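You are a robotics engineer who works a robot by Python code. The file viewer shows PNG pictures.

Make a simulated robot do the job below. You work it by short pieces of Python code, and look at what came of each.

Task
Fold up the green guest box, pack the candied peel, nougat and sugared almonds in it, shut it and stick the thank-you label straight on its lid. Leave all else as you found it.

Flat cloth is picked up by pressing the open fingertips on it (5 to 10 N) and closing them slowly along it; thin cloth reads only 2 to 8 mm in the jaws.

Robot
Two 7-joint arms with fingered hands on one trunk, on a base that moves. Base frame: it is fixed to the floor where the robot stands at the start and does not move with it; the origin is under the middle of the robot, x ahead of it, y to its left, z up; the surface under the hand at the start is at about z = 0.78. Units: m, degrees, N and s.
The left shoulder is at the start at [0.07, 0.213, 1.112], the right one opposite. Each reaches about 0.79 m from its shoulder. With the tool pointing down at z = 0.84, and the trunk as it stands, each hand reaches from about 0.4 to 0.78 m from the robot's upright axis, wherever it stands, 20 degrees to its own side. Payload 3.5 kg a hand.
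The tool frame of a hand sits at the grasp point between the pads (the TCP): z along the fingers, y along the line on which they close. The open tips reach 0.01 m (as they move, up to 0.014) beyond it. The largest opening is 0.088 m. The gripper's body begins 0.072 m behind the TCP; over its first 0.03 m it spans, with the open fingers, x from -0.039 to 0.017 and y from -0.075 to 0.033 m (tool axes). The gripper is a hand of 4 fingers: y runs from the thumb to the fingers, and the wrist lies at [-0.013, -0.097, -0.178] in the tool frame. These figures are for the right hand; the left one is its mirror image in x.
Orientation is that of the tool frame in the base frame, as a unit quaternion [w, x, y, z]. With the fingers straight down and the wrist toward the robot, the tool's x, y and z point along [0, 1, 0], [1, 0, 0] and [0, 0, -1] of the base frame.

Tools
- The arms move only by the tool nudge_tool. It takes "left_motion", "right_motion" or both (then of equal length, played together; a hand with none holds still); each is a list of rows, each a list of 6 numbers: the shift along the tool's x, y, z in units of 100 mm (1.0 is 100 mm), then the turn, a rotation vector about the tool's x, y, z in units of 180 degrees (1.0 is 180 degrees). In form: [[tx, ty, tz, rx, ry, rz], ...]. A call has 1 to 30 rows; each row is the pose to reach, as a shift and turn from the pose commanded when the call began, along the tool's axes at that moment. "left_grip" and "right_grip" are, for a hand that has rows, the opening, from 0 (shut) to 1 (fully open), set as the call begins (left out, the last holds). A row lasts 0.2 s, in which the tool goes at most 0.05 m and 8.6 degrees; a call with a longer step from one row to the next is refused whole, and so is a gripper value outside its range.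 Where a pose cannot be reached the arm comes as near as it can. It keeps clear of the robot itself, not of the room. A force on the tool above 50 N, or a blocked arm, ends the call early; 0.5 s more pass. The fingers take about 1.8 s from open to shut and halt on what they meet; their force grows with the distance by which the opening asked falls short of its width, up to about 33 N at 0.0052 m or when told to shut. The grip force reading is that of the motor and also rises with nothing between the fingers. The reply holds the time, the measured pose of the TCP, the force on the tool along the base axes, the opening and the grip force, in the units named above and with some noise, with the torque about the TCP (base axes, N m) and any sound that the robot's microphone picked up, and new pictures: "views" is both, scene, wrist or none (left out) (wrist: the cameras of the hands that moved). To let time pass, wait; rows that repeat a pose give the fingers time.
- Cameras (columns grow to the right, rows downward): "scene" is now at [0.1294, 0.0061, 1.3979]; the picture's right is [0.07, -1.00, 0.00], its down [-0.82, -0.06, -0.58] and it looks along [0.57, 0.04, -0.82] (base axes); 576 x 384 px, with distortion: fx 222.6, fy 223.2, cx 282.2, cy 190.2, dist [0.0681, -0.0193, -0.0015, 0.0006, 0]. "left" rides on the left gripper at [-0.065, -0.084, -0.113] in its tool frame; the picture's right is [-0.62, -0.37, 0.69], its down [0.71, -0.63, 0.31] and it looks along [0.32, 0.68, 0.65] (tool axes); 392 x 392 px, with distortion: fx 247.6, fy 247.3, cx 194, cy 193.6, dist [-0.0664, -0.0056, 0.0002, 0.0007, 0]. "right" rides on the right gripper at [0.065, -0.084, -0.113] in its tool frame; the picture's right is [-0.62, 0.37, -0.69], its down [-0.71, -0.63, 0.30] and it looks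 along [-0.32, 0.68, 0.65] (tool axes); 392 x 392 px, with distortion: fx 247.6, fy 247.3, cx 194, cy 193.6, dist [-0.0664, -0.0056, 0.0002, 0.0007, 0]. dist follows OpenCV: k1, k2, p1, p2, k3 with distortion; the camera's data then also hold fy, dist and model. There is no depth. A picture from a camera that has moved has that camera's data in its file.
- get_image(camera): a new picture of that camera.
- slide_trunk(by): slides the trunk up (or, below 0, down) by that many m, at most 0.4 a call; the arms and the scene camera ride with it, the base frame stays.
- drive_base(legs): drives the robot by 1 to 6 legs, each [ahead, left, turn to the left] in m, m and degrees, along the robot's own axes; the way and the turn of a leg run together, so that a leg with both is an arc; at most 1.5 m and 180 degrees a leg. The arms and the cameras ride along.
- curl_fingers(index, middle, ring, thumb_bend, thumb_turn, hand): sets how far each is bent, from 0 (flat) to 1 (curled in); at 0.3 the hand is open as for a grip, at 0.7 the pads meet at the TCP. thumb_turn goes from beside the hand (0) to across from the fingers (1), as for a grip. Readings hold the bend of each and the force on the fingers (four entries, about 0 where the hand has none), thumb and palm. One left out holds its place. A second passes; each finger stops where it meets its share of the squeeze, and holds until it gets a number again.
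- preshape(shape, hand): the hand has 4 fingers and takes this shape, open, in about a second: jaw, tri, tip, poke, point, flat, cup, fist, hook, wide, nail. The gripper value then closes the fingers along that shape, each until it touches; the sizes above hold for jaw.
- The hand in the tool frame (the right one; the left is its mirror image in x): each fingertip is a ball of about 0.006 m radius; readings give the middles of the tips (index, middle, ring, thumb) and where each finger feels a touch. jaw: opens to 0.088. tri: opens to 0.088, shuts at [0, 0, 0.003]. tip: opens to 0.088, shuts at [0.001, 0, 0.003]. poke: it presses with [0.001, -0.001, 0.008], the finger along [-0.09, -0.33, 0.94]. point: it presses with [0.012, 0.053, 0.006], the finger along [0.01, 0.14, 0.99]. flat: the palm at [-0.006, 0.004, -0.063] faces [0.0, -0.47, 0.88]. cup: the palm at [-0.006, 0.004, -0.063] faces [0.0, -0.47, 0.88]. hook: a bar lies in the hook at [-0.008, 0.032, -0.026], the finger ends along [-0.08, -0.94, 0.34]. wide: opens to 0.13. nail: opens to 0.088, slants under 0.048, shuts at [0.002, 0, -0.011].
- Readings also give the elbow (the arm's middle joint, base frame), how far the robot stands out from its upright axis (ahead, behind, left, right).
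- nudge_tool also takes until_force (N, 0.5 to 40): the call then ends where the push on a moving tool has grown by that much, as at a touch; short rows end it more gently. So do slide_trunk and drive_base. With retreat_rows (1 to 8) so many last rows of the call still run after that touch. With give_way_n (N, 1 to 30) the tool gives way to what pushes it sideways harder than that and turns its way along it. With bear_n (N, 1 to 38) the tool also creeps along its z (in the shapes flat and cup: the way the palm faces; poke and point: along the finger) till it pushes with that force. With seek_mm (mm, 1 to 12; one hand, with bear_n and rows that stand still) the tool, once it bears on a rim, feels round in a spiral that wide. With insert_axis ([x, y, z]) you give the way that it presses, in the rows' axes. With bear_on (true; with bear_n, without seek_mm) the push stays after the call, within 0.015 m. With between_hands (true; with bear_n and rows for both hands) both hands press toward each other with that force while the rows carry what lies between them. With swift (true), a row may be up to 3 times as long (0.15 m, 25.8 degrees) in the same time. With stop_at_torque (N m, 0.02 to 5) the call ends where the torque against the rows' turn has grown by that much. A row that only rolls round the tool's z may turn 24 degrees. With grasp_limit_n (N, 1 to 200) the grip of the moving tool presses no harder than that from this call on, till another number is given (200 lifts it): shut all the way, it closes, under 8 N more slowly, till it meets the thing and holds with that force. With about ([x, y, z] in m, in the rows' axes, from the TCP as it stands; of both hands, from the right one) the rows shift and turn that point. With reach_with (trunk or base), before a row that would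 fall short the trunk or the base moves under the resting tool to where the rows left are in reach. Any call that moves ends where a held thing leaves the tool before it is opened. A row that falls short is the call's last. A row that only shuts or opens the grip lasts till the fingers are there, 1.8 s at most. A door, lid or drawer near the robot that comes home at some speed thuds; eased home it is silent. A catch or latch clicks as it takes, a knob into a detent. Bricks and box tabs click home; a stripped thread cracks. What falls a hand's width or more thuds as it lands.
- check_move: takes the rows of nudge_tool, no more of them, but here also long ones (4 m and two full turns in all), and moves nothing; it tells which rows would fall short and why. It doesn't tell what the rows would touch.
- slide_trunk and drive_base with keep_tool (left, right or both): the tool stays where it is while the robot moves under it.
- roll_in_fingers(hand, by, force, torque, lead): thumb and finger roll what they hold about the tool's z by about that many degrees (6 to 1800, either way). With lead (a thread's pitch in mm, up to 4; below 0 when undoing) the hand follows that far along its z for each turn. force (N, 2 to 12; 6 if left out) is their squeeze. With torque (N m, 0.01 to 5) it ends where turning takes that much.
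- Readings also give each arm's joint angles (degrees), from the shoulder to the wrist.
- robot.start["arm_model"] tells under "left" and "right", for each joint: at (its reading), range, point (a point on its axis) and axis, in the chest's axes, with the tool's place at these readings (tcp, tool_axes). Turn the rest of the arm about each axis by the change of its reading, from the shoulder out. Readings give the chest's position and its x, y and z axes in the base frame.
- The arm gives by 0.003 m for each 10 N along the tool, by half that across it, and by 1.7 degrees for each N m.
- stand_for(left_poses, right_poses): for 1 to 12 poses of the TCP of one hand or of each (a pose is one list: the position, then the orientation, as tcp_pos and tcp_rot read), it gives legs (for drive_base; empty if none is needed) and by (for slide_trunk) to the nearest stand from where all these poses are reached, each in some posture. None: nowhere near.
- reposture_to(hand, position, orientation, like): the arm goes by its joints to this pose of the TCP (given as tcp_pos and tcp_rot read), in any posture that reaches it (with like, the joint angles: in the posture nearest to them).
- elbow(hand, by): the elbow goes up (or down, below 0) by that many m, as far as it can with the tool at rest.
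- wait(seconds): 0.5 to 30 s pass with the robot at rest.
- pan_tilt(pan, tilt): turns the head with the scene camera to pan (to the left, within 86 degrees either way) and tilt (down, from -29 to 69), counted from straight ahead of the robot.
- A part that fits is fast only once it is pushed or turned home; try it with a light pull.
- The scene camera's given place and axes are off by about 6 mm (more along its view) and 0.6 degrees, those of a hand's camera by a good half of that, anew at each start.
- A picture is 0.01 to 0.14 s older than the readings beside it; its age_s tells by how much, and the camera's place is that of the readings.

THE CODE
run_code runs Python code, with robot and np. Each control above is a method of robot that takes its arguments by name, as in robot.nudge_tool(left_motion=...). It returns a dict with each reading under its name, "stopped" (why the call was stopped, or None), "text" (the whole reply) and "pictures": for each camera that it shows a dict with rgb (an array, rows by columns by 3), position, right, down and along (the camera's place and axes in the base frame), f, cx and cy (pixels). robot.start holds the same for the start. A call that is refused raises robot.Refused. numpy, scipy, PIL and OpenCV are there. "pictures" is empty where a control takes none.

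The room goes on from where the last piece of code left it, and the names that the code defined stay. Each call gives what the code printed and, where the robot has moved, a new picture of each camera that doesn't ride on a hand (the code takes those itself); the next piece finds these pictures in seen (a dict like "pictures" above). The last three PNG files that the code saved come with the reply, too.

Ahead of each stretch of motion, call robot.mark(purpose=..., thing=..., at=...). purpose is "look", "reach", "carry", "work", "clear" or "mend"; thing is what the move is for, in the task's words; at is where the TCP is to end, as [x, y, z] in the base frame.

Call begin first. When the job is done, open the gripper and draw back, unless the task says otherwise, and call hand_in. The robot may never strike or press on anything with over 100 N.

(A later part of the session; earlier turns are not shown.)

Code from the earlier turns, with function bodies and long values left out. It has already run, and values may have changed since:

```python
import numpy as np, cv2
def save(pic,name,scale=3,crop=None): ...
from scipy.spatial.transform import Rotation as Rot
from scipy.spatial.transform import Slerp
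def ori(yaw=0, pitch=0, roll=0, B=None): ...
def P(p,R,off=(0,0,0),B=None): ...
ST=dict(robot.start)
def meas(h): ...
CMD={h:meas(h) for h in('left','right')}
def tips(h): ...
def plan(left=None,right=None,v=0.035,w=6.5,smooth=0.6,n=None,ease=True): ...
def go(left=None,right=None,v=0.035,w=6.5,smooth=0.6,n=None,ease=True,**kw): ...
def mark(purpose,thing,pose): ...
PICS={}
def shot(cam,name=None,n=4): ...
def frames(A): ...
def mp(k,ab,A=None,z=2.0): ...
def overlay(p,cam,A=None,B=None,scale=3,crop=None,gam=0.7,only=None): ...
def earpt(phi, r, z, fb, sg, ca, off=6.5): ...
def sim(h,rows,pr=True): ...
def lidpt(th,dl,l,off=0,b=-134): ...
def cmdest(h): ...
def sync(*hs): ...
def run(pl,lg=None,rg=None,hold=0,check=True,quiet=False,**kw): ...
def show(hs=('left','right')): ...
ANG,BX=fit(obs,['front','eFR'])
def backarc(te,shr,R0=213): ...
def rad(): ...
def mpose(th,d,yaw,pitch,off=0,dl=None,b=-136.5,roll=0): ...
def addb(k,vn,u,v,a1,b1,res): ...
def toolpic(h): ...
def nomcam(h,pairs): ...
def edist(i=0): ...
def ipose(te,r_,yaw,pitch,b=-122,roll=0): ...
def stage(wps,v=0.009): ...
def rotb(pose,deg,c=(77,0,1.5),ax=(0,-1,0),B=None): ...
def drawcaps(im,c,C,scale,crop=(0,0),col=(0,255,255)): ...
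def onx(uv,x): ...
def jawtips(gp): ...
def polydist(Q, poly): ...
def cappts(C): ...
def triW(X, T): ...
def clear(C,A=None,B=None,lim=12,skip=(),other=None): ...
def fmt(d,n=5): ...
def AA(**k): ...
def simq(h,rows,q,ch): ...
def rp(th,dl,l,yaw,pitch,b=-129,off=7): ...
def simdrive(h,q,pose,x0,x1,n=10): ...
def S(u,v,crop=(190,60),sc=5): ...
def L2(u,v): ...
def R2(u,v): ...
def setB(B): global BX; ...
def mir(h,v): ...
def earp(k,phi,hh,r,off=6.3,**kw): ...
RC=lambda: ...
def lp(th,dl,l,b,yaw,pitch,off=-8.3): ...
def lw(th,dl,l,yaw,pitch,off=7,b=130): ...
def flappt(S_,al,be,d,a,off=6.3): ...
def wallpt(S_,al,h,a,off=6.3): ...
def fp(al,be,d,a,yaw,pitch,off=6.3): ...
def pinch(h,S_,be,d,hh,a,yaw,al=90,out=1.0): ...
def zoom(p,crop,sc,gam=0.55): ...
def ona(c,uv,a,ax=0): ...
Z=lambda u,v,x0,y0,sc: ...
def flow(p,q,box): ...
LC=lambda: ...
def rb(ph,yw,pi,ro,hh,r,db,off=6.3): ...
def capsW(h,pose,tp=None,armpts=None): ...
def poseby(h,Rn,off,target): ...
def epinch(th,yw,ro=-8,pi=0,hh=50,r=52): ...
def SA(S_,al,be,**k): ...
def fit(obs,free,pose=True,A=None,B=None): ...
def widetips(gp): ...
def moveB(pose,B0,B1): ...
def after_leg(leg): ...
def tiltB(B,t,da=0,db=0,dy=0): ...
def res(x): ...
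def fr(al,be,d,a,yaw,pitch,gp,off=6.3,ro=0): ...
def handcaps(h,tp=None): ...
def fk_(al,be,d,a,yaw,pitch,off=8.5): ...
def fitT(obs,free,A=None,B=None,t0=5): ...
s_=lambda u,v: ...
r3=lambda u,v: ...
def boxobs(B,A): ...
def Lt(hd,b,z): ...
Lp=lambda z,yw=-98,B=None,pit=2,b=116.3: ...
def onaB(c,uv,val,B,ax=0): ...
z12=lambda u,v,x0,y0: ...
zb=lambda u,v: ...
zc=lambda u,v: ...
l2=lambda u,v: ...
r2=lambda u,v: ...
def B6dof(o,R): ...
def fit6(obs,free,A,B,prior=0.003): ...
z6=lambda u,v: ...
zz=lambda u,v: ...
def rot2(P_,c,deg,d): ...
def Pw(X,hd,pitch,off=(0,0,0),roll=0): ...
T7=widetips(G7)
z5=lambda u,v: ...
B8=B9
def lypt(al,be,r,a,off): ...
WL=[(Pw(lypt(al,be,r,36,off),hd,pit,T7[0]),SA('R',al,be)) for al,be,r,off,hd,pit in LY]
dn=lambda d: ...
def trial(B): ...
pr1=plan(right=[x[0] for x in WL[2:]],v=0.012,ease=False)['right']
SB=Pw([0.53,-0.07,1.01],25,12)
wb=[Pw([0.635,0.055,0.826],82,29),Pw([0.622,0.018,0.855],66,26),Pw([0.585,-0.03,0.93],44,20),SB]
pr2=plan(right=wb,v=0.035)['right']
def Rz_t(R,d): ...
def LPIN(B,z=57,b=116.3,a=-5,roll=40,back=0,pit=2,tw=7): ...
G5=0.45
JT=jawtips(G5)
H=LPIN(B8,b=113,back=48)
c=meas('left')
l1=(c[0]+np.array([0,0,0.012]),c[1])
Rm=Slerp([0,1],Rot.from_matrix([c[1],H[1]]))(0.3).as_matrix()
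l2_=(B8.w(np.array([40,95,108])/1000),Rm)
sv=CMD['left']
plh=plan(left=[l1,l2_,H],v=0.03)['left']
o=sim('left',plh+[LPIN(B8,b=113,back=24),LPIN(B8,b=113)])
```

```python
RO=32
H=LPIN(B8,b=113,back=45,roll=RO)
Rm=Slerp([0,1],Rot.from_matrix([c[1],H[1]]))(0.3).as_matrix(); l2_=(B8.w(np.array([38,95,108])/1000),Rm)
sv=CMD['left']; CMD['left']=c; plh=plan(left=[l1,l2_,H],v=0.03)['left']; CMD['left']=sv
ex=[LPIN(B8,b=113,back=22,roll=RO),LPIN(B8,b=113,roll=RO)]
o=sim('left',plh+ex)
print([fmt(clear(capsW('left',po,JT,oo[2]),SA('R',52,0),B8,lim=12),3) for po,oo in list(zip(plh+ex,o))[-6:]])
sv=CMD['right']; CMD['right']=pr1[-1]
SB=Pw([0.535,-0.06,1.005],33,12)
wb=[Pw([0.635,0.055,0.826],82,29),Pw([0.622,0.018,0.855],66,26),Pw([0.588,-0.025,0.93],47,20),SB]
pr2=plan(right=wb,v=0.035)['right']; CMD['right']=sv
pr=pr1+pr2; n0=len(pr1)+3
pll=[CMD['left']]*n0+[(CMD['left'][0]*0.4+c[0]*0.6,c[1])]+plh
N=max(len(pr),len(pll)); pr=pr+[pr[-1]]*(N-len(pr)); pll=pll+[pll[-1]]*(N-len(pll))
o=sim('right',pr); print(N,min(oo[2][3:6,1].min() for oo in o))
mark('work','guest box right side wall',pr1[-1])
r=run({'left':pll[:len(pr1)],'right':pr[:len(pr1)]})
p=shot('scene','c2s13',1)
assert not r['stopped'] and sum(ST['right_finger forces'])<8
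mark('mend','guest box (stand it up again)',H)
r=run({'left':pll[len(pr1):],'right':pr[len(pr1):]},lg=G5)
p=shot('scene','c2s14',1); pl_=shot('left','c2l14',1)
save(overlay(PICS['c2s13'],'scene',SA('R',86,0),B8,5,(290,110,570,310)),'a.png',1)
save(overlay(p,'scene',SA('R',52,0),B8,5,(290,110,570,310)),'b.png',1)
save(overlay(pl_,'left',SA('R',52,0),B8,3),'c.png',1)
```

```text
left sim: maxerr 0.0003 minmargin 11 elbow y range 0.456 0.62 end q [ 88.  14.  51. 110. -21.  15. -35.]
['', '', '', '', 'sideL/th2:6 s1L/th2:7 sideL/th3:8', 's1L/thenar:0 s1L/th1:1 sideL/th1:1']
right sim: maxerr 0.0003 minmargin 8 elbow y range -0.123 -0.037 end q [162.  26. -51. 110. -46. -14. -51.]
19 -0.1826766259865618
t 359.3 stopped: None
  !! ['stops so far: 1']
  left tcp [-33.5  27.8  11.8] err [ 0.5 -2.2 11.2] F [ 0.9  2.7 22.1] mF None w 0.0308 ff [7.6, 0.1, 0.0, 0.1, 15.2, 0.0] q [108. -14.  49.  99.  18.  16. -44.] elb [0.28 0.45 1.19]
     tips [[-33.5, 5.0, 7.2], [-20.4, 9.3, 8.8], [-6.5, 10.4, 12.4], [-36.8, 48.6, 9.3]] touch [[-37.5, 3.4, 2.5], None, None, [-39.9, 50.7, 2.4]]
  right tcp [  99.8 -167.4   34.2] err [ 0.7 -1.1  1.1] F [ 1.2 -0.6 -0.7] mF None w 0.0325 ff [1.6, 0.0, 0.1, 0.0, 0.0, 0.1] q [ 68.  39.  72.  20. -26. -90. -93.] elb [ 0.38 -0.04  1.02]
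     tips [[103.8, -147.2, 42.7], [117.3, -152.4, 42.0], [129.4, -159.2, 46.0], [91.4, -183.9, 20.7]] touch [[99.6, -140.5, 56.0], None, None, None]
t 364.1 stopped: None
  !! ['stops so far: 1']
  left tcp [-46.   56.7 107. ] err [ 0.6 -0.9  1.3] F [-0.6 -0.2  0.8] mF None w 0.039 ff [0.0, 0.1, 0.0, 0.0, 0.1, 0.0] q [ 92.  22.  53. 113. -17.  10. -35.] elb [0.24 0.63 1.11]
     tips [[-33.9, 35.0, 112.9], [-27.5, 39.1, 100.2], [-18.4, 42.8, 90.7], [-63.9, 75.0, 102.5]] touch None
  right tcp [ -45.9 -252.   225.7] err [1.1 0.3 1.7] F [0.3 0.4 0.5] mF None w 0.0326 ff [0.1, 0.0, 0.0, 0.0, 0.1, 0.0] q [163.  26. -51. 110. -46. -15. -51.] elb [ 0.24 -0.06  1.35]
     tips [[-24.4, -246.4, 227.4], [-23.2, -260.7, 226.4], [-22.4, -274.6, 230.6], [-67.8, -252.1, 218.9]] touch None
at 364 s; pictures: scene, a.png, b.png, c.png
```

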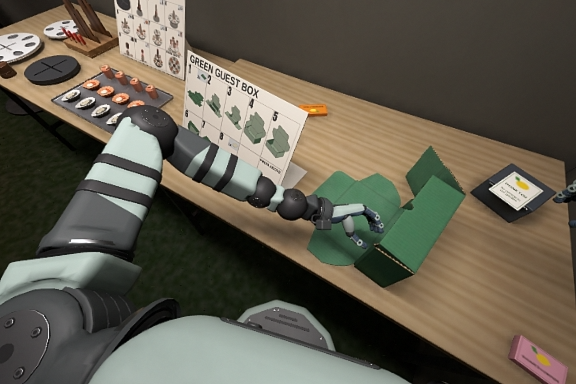

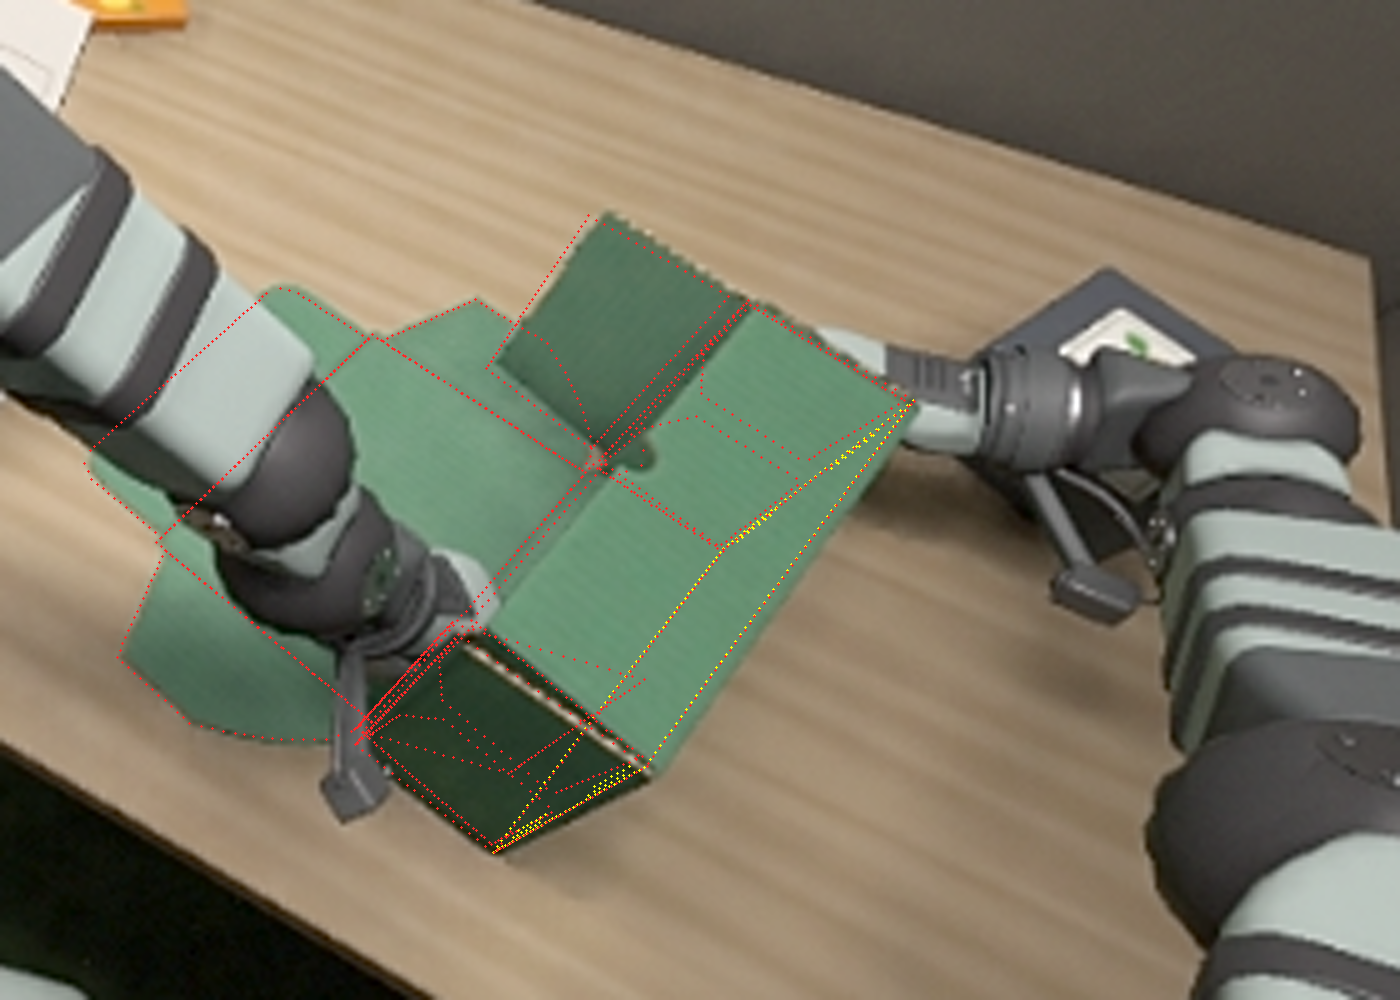

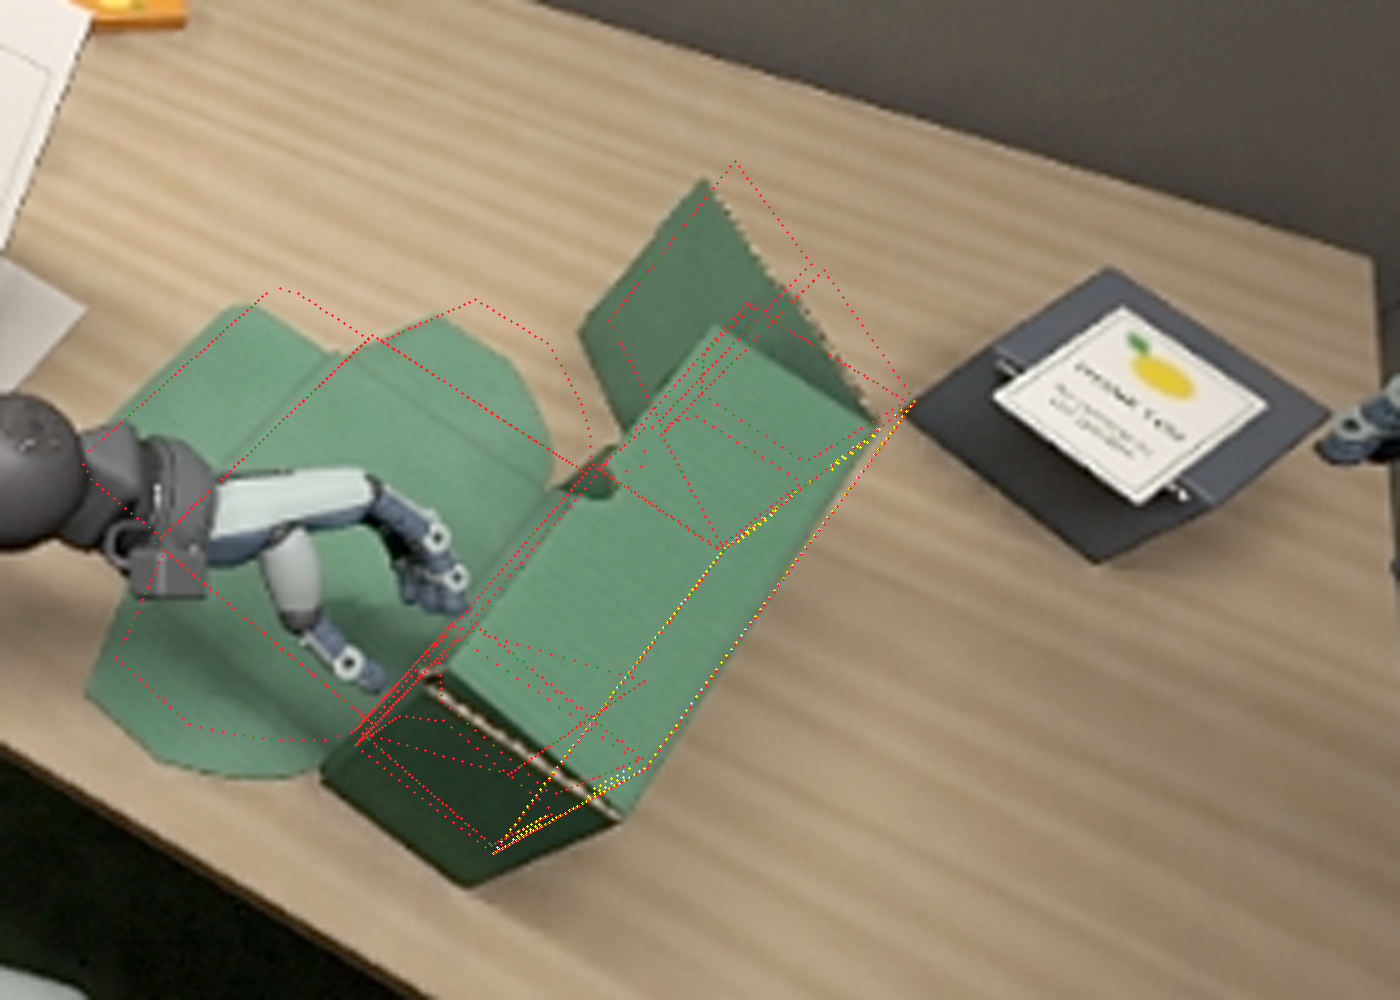

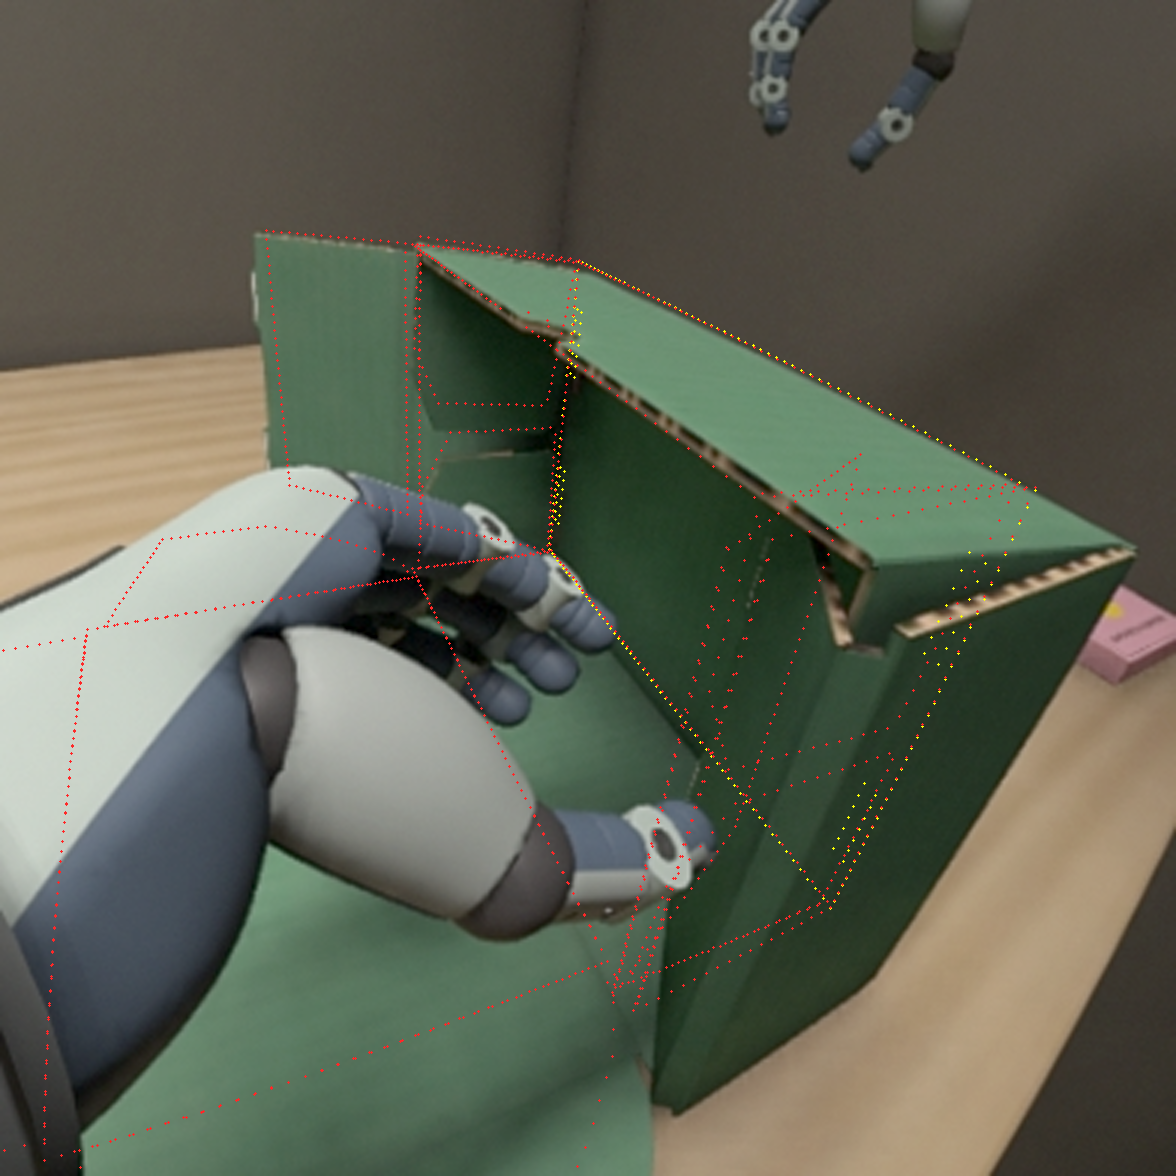

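```python
obs=[(p,'scene','front',(-155,-117.5,0),z5(714,323)),(p,'scene','front',(-77,-117.5,0),z5(880,428)),(p,'scene','front',(-155,117.5,0),z5(447,663)),(p,'scene','front',(-77,117.5,0),z5(627,818)),
(p,'scene','base',(78,121,0.5),z5(470,888)),(p,'scene','wingR',(274,-179),z5(438,313)),(p,'scene','wingL',(274,179),z5(86,695)),(p,'scene','lid',(305,-109),z5(335,352)),(p,'scene','s2R',(-70.5,-281),z5(704,178)),(p,'scene','s2R',(70.5,-281),z5(579,334)),(p,'scene','sideL',(77.5,198,0),z5(320,778)),
(pl_,'left','front',(-155,117.5,0),r3(877,563)),(pl_,'left','front',(-155,-117.5,0),r3(420,246)),(pl_,'left','front',(-77,-117.5,0),r3(580,262)),(pl_,'left','base',(-77.5,120.5,0.5),r3(1137,552)),(pl_,'left','base',(78,121,0.5),r3(875,980)),
(pl_,'left','sideL',(-77.5,198,1.3),r3(903,632)),(pl_,'left','sideL',(77.5,198,0),r3(677,1114)),(pl_,'left','s2R',(-70.5,-281),r3(255,233)),(pl_,'left','s2L',(-73.5,205.5,1.3),r3(843,645)),(pl_,'left','s2L',(70.5,281,0),r3(700,762)),(pl_,'left','base',(75,-116,2.6),r3(548,552)),(pl_,'left','lid',(156,109,2.6),r3(640,1068))]
A10,B10=fit6(obs,['front','lid','back','sideR','sideL','s1L','s2L'],AA(sideR=58,s1R=0,s2R=0),B8)
print(B10.R.round(3), 'heading of lid dir',np.degrees(np.arctan2(-B10.R[0,1],B10.R[1,1])))
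save(overlay(pl_,'left',A10,B10,3),'a.png',1)
for k,ab in (('base',(77,120)),('base',(77,-120)),('base',(-77,120)),('tuck',(376,100))): print(k,ab,B10.w(mp(k,ab,A10)/1000).round(3))
print((B10.b(tips('left'))*1000).round(1))
```

```text
fit {'front': 84.7, 'lid': 20.3, 'back': 76.2, 'sideR': 50.4, 'sideL': 87.1, 's1L': 107.0, 's2L': 23.2} o [0.4379 0.0903 0.8602] res [ 1.   1.3  1.4  1.1  0.6  0.9  1.9  1.4  1.6  1.5  1.7  1.4  3.   4.1
  1.2  4.8  4.4  6.4  2.2  5.6 21.9  4.7  1.8]
[[ 0.017 -0.971  0.237]
 [-0.023  0.237  0.971]
 [-1.    -0.022 -0.019]] heading of lid dir 76.2922149868289
base (77, 120) [[0.323 0.119 0.781]]
base (77, -120) [[0.556 0.062 0.786]]
base (-77, 120) [[0.321 0.123 0.935]]
tuck (376, 100) [[0.412 0.401 0.782]]
[[-36.7  63.2  88.6]
 [-24.1  61.9  96.3]
 [-14.7  58.2 105.4]
 [-27.5 112.9  95.9]]
at 364 s; pictures: a.png
```

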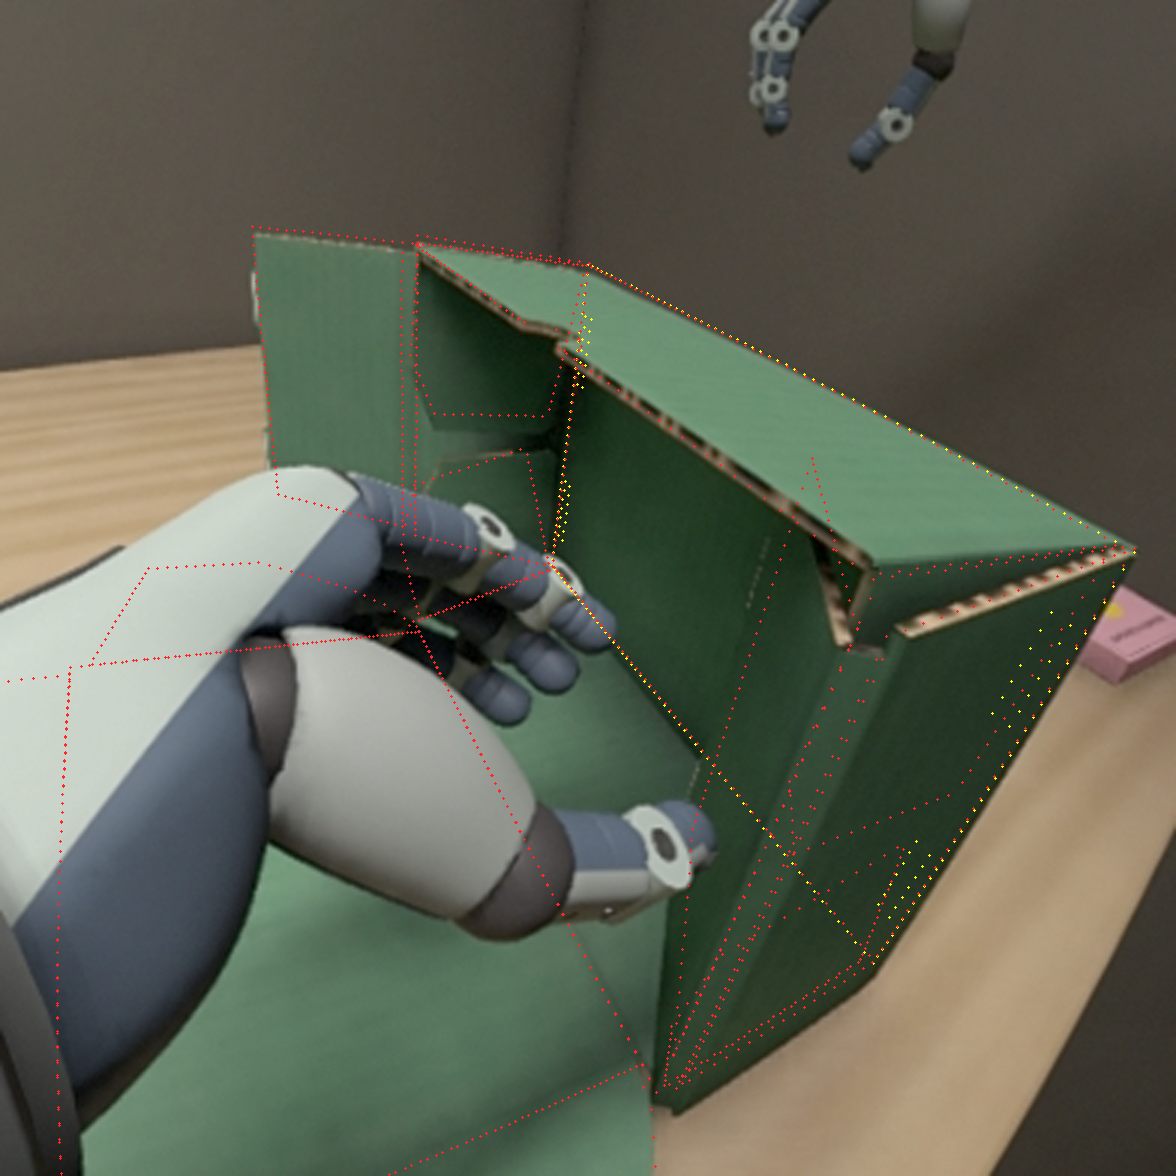

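```python
obs=[o_ for o_ in obs if not(o_[2]=='s2L' and o_[3][1]==281)]+[(pl_,'left','s2L',(29,283.5,0),r3(698,765)),(pl_,'left','s2L',(-52,283.5,0),r3(768,540)),(pl_,'left','s2L',(-29,283.5,0),r3(748,608))]
A10,B10=fit6(obs,['front','lid','back','sideR','sideL','s1L','s2L'],AA(sideR=58,s1R=0,s2R=0),B8)
print(B10.R.round(3), 'heading of lid dir',np.degrees(np.arctan2(-B10.R[0,1],B10.R[1,1])))
save(overlay(pl_,'left',A10,B10,3),'a.png',1)
for k,ab in (('base',(77,120)),('base',(77,-120)),('base',(-77,120)),('tuck',(376,100)),('lid',(156,0))): print(k,ab,B10.w(mp(k,ab,A10)/1000).round(3))
print((B10.b(tips('left'))*1000).round(1))
```

```text
fit {'front': 85.8, 'lid': 17.6, 'back': 78.0, 'sideR': 50.2, 'sideL': 85.7, 's1L': 30.7, 's2L': 100.8} o [0.4377 0.0916 0.8587] res [0.4 0.5 1.  1.  1.1 0.3 0.5 0.5 1.2 1.4 0.6 0.2 1.9 4.1 1.2 2.1 0.6 1.6
 1.1 1.6 7.  1.6 0.8 2.5 0.3]
[[ 0.01  -0.971  0.239]
 [ 0.002  0.239  0.971]
 [-1.    -0.009  0.004]] heading of lid dir 76.17249193895299
base (77, 120) [[0.322 0.122 0.781]]
base (77, -120) [[0.555 0.065 0.783]]
base (-77, 120) [[0.321 0.122 0.935]]
tuck (376, 100) [[0.412 0.405 0.787]]
lid (156, 0) [[0.457 0.168 0.766]]
[[-35.5  63.3  88.1]
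 [-22.7  61.9  95.5]
 [-13.1  58.1 104.4]
 [-25.4 112.9  95. ]]
at 364 s; pictures: a.png
```

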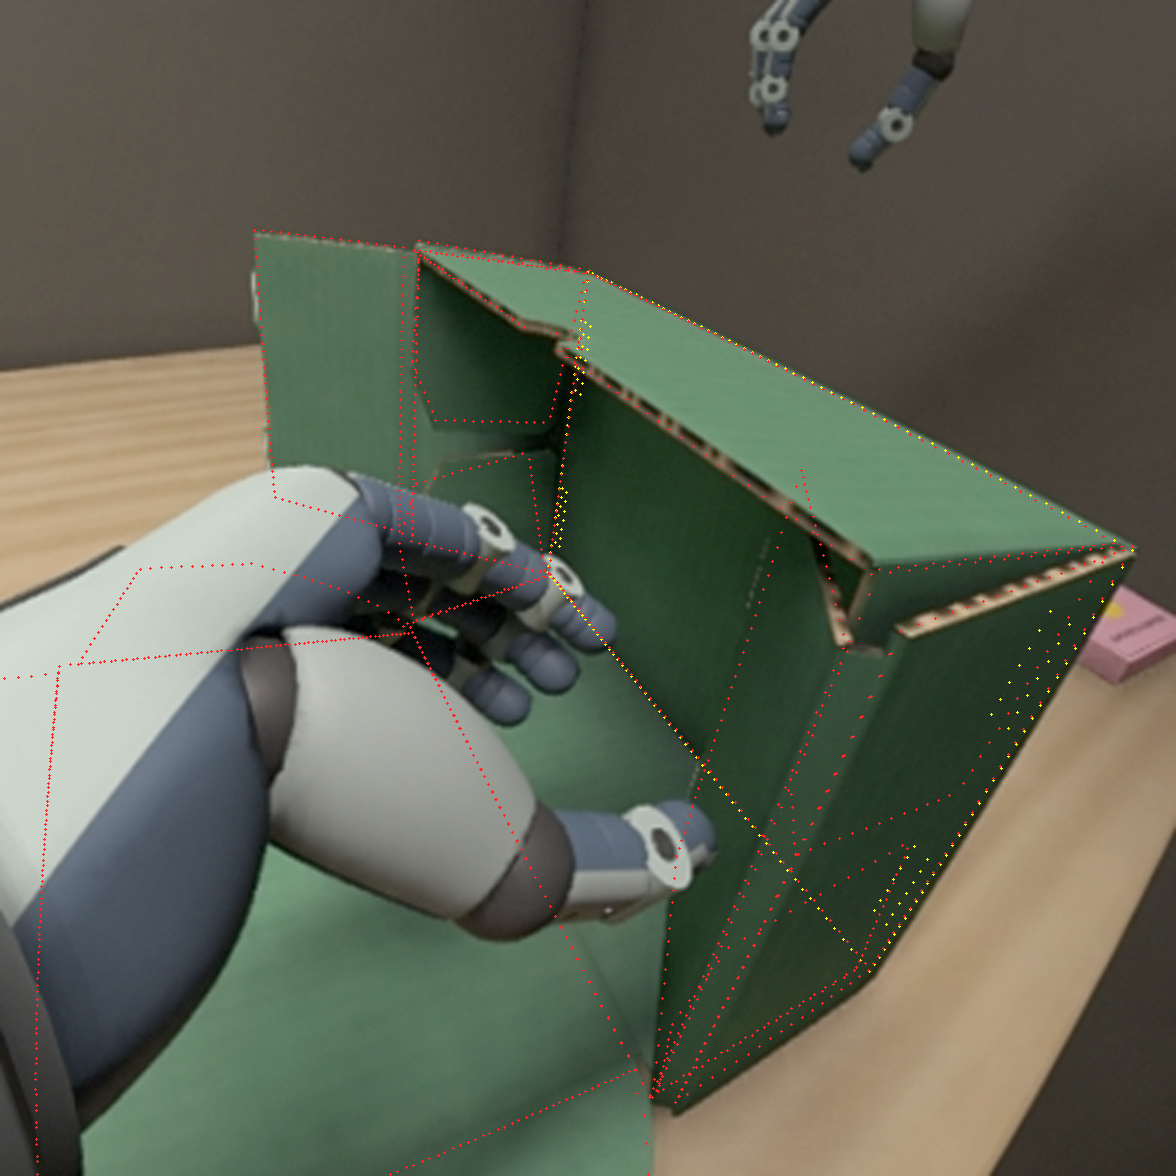

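```python
obs=[o_ for o_ in obs if not(o_[2]=='base' and o_[3][0]==75) and not (o_[2]=='lid' and o_[3][0]==156)]
A10,B10=fit6(obs,['front','sideR','sideL','s1L','s2L'],AA(sideR=58,s1R=0,s2R=0,back=90,lid=0,s1L=35,s2L=100),B8)
print(B10.R.round(3), 'heading of lid dir',np.degrees(np.arctan2(-B10.R[0,1],B10.R[1,1])))
for k,ab in (('base',(77,120)),('base',(77,-120)),('base',(-77,120)),('tuck',(376,100)),('lid',(156,0))): print(k,ab,B10.w(mp(k,ab,A10)/1000).round(3))
ANG.update({k:float(A10[k]) for k in A10})
G5=0.55; JT=jawtips(G5)
wps=[LPIN(B10,b=112,back=42,roll=RO),LPIN(B10,b=113,back=20,roll=RO),LPIN(B10,b=114,roll=RO,z=57)]
rows=plan(left=wps,v=0.018,ease=True)['left']; o=sim('left',rows)
for po,oo in zip(rows,o): print(np.round(B10.b(po[0])*1000),fmt(clear(capsW('left',po,JT,oo[2]),ANG,B10,lim=12),5))
```

```text
fit {'front': 85.6, 'sideR': 50.0, 'sideL': 85.8, 's1L': 32.4, 's2L': 99.1} o [0.4376 0.0917 0.8577] res [0.5 0.8 0.8 0.9 1.4 0.8 1.  1.  0.8 1.1 0.7 0.4 1.8 4.  0.8 1.3 0.4 0.9
 0.2 1.1 0.4 2.1 0.4]
[[ 0.007 -0.971  0.238]
 [ 0.006  0.238  0.971]
 [-1.    -0.005  0.007]] heading of lid dir 76.20655453733754
base (77, 120) [[0.322 0.123 0.78 ]]
base (77, -120) [[0.555 0.065 0.781]]
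base (-77, 120) [[0.321 0.122 0.934]]
tuck (376, 100) [[0.413 0.408 0.783]]
lid (156, 0) [[0.457 0.17  0.782]]
left sim: maxerr 0.0002 minmargin 25 elbow y range 0.606 0.632 end q [ 86.  17.  52. 117. -19.  22. -41.]
[-28.  97.  94.] s1L/th3:1 s2L/th3:2 sideL/th3:7 s1L/th2:9 s2L/th2:9
[-26. 110.  90.] s1L/th3:9 sideL/th3:10
[-18. 114.  79.] s2L/idx3:3 s1L/th2:10 s2L/mid3:10 sideL/th2:10 sideL/th3:10
[-10. 114.  65.] s2L/idx3:-6 s2L/mid3:-1 s2L/idx2:1 s1L/thenar:5 s2L/thenar:6
[ -5. 114.  57.] s2L/idx3:-6 s2L/mid3:-6 s2L/idx2:-5 s1L/thenar:-1 s2L/thenar:0
at 364 s; pictures: none, as the robot has not moved
```

```python
G5=0.58; JT=jawtips(G5)
wps=[LPIN(B10,b=111,z=60,back=38,roll=RO,pit=8),LPIN(B10,b=107,z=60,back=16,roll=RO,pit=16),LPIN(B10,b=107,roll=RO,z=60,pit=20)]
rows=plan(left=wps,v=0.018,ease=True)['left']; o=sim('left',rows)
for po,oo in zip(rows,o): print(np.round(B10.b(po[0])*1000),fmt(clear(capsW('left',po,JT,oo[2]),ANG,B10,lim=12),5))
cl_=[LPIN(B10,b=b,roll=RO,z=z,pit=pit) for b,z,pit in ((109,59,18),(112,57.5,14),(115,56.5,10),(117,56,6),(118,56,3))]
for po,gp,be in zip(cl_,(0.5,0.39,0.28,0.17,0.1),(135,145,157,170,178)): print(fmt(clear(capsW('left',po,jawtips(gp)),AA(s1L=be*0.4-20,s2L=be*0.6+20),B10,lim=8),6))
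```

```text
left sim: maxerr 0.0000 minmargin 21 elbow y range 0.598 0.635 end q [ 71.  17.  53. 120. -43.  39. -69.]
[-28.  97.  94.] s1L/th3:1 s2L/th3:2 sideL/th3:6 s1L/th2:8 s2L/th2:9
[-25. 111.  91.] s1L/th3:10 sideL/th3:10
[-18. 113.  81.] s2L/idx3:10 sideL/th3:10 s1L/th2:11 sideL/th2:11 s1L/th3:11
[-10. 109.  67.] s2L/idx3:3 sideL/th3:6 sideL/th2:7 s1L/th2:7 s1L/thenar:7
[ -5. 107.  60.] s2L/idx3:-1 s1L/thenar:2 sideL/thenar:3 sideL/th1:4 s2L/thenar:4
s2L/idx3:-3 s1L/thenar:2 sideL/thenar:3 sideL/th3:3 sideL/th1:3 s1L/th1:3
s2L/idx3:-3 s1L/thenar:2 sideL/th3:2 sideL/th1:2 sideL/thenar:2 s1L/th1:2
s2L/idx3:-2 s1L/thenar:1 sideL/th3:1 sideL/th1:1 s1L/th1:2 sideL/thenar:2
sideL/th3:-1 sideL/th1:-1 s1L/th1:-1 s2L/idx3:-0 sideL/th2:0 s1L/thenar:0
sideL/th3:-3 s1L/th1:-2 sideL/th1:-2 sideL/th2:-2 s1L/thenar:-1 s1L/th2:-0
at 364 s; pictures: none, as the robot has not moved
```

```python
wps=[LPIN(B10,b=108,z=60,back=46,roll=RO,pit=6),LPIN(B10,b=109,z=60,back=22,roll=RO,pit=15),LPIN(B10,b=107,roll=RO,z=60,pit=19)]
mark('mend','guest box (stand it up again)',cl_[-1])
r=go(left=wps,v=0.018,lg=G5,quiet=True)
assert not r['stopped']; print(ST['left_finger forces'])
cl_[-1]=LPIN(B10,b=117,roll=RO,z=56,pit=3)
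r=run({'left':cl_},lg=0,grasp_limit_n=20,hold=2)
p=shot('scene','c2s15',1); pl_=shot('left','c2l15',1)
save(overlay(p,'scene',AA(s1L=60,s2L=115),B10,5,(290,110,570,310)),'a.png',1)
save(overlay(pl_,'left',AA(s1L=60,s2L=115),B10,3),'b.png',1)
print((B10.b(tips('left'))*1000).round(1))
```

```text
[0.1, 0.0, 0.0, 0.1, 0.0, 0.0]
t 367.5 stopped: None
  !! ['stops so far: 1']
  left tcp [-94.9  49.2  82.6] err [-0.6 -1.2  1.1] F [0.5 0.4 0.3] mF [ 0.07  0.25 -0.14] w 0.0271 ff [0.9, 0.5, 0.0, 0.0, 1.7, 0.0] q [ 85.  18.  53. 119. -20.  24. -43.] elb [0.25 0.61 1.07]
     tips [[-84.2, 30.6, 88.2], [-80.9, 39.3, 76.6], [-72.5, 43.0, 65.6], [-104.5, 57.1, 81.3]] touch [[-89.0, 31.6, 88.3], [-87.2, 34.9, 74.3], None, [-100.9, 53.9, 81.0]]
[[-1.160e+01  9.580e+01  4.930e+01]
 [ 1.000e-01  9.970e+01  5.770e+01]
 [ 1.110e+01  9.650e+01  6.620e+01]
 [-4.800e+00  1.289e+02  5.350e+01]]
at 368 s; pictures: scene, a.png, b.png
```

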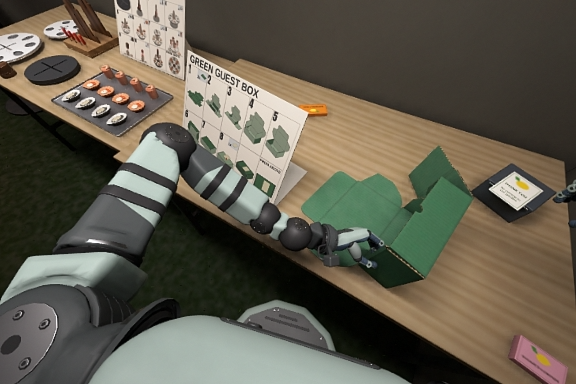

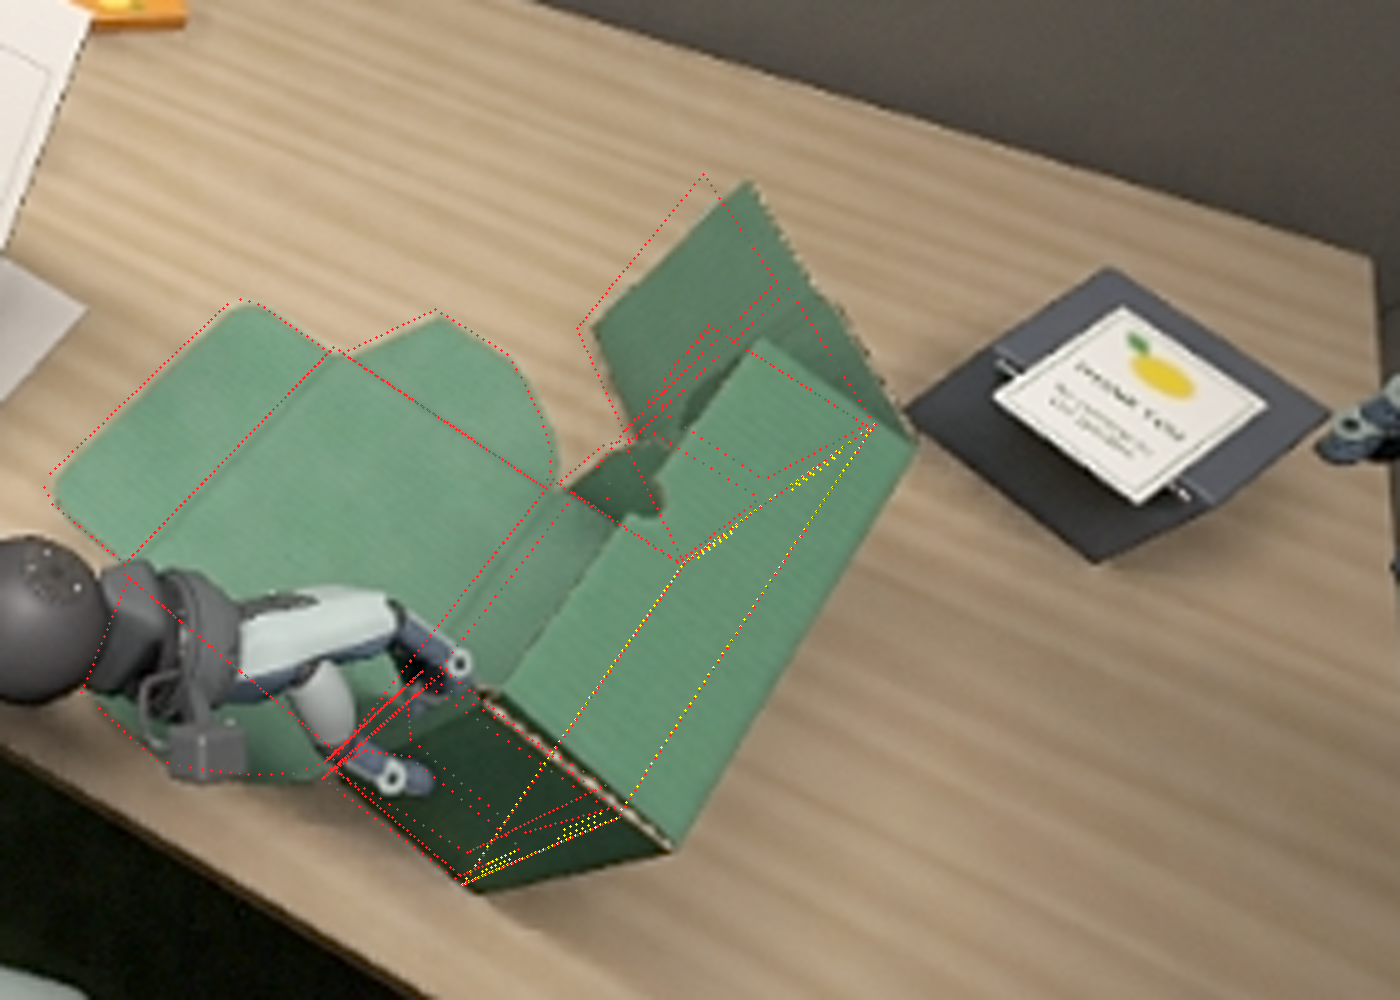

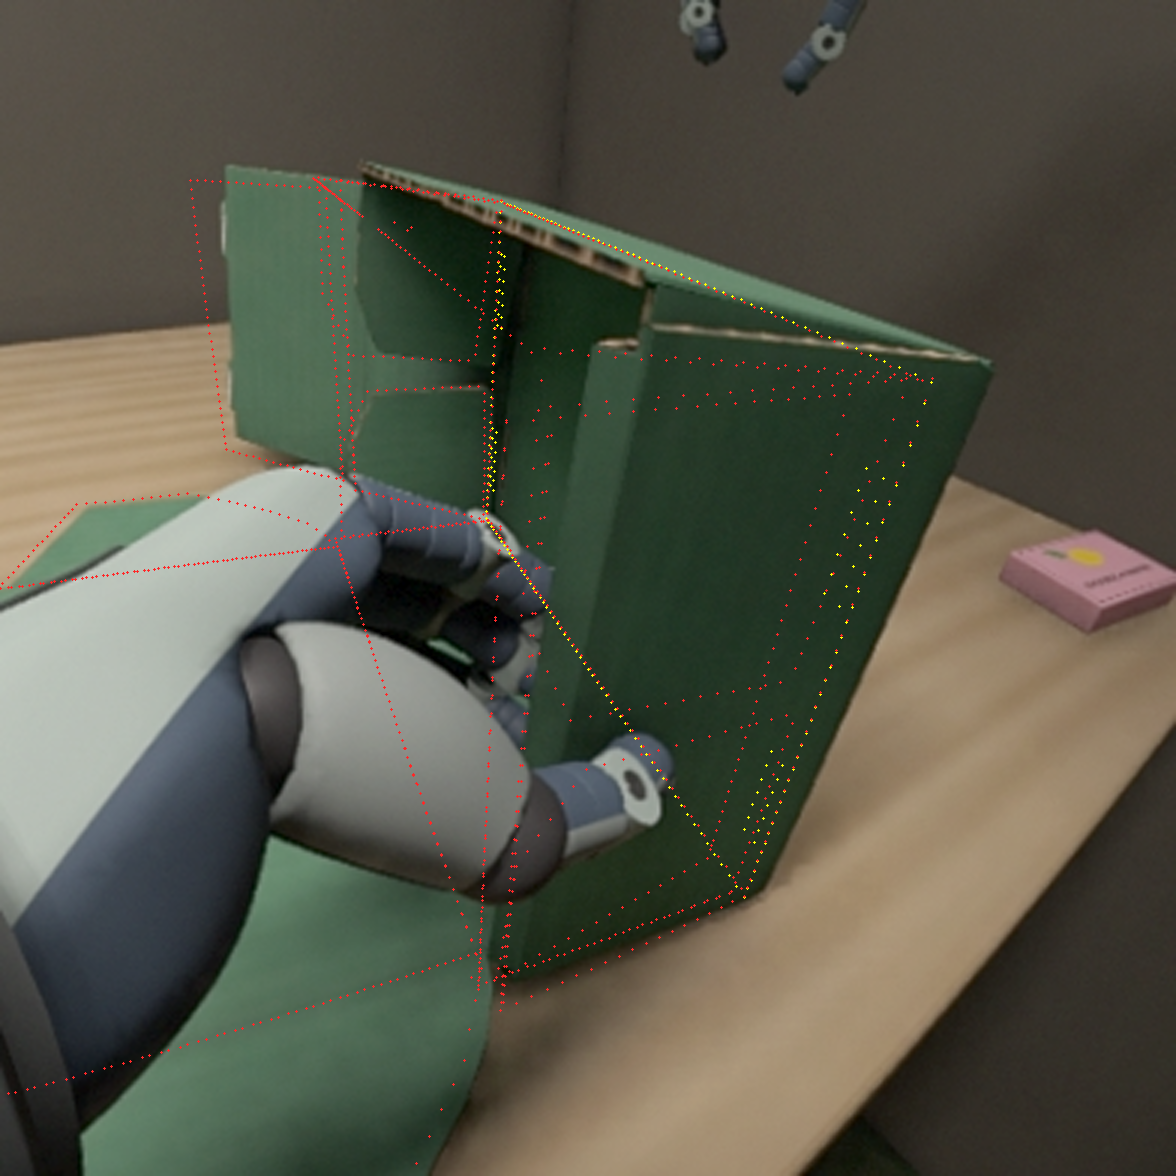

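```python
r=run({'left':[CMD['left']]},lg=0,grasp_limit_n=26)
p=shot('scene','c2s16',1); pl_=shot('left','c2l16',1)
save(overlay(p,'scene',AA(s1L=60,s2L=115),B10,5,(290,110,570,310)),'a.png',1)
save(overlay(pl_,'left',AA(s1L=60,s2L=115),B10,3),'b.png',1)
print((B10.b(tips('left'))*1000).round(1))
```

```text
t 369.3 stopped: None
  !! ['stops so far: 1']
  left tcp [-95.1  49.   82.7] err [-0.7 -1.3  1.2] F [ 0.5 -0.5  0. ] mF [ 0.27 -0.46 -0.25] w 0.0109 ff [7.1, 8.1, 2.0, 0.1, 17.2, 0.0] q [ 85.  18.  53. 118. -20.  24. -43.] elb [0.25 0.61 1.07]
     tips [[-90.7, 38.1, 87.8], [-85.7, 42.5, 75.0], [-77.6, 49.9, 64.8], [-97.6, 51.9, 82.0]] touch [[-92.5, 39.8, 88.3], [-88.1, 44.9, 74.8], [-81.8, 53.0, 64.1], [-96.4, 50.3, 81.1]]
[[-11.2 105.7  50. ]
 [  1.6 105.4  56.6]
 [ 11.9 104.9  67.4]
 [ -5.5 120.4  54.8]]
at 369 s; pictures: scene, a.png, b.png
```

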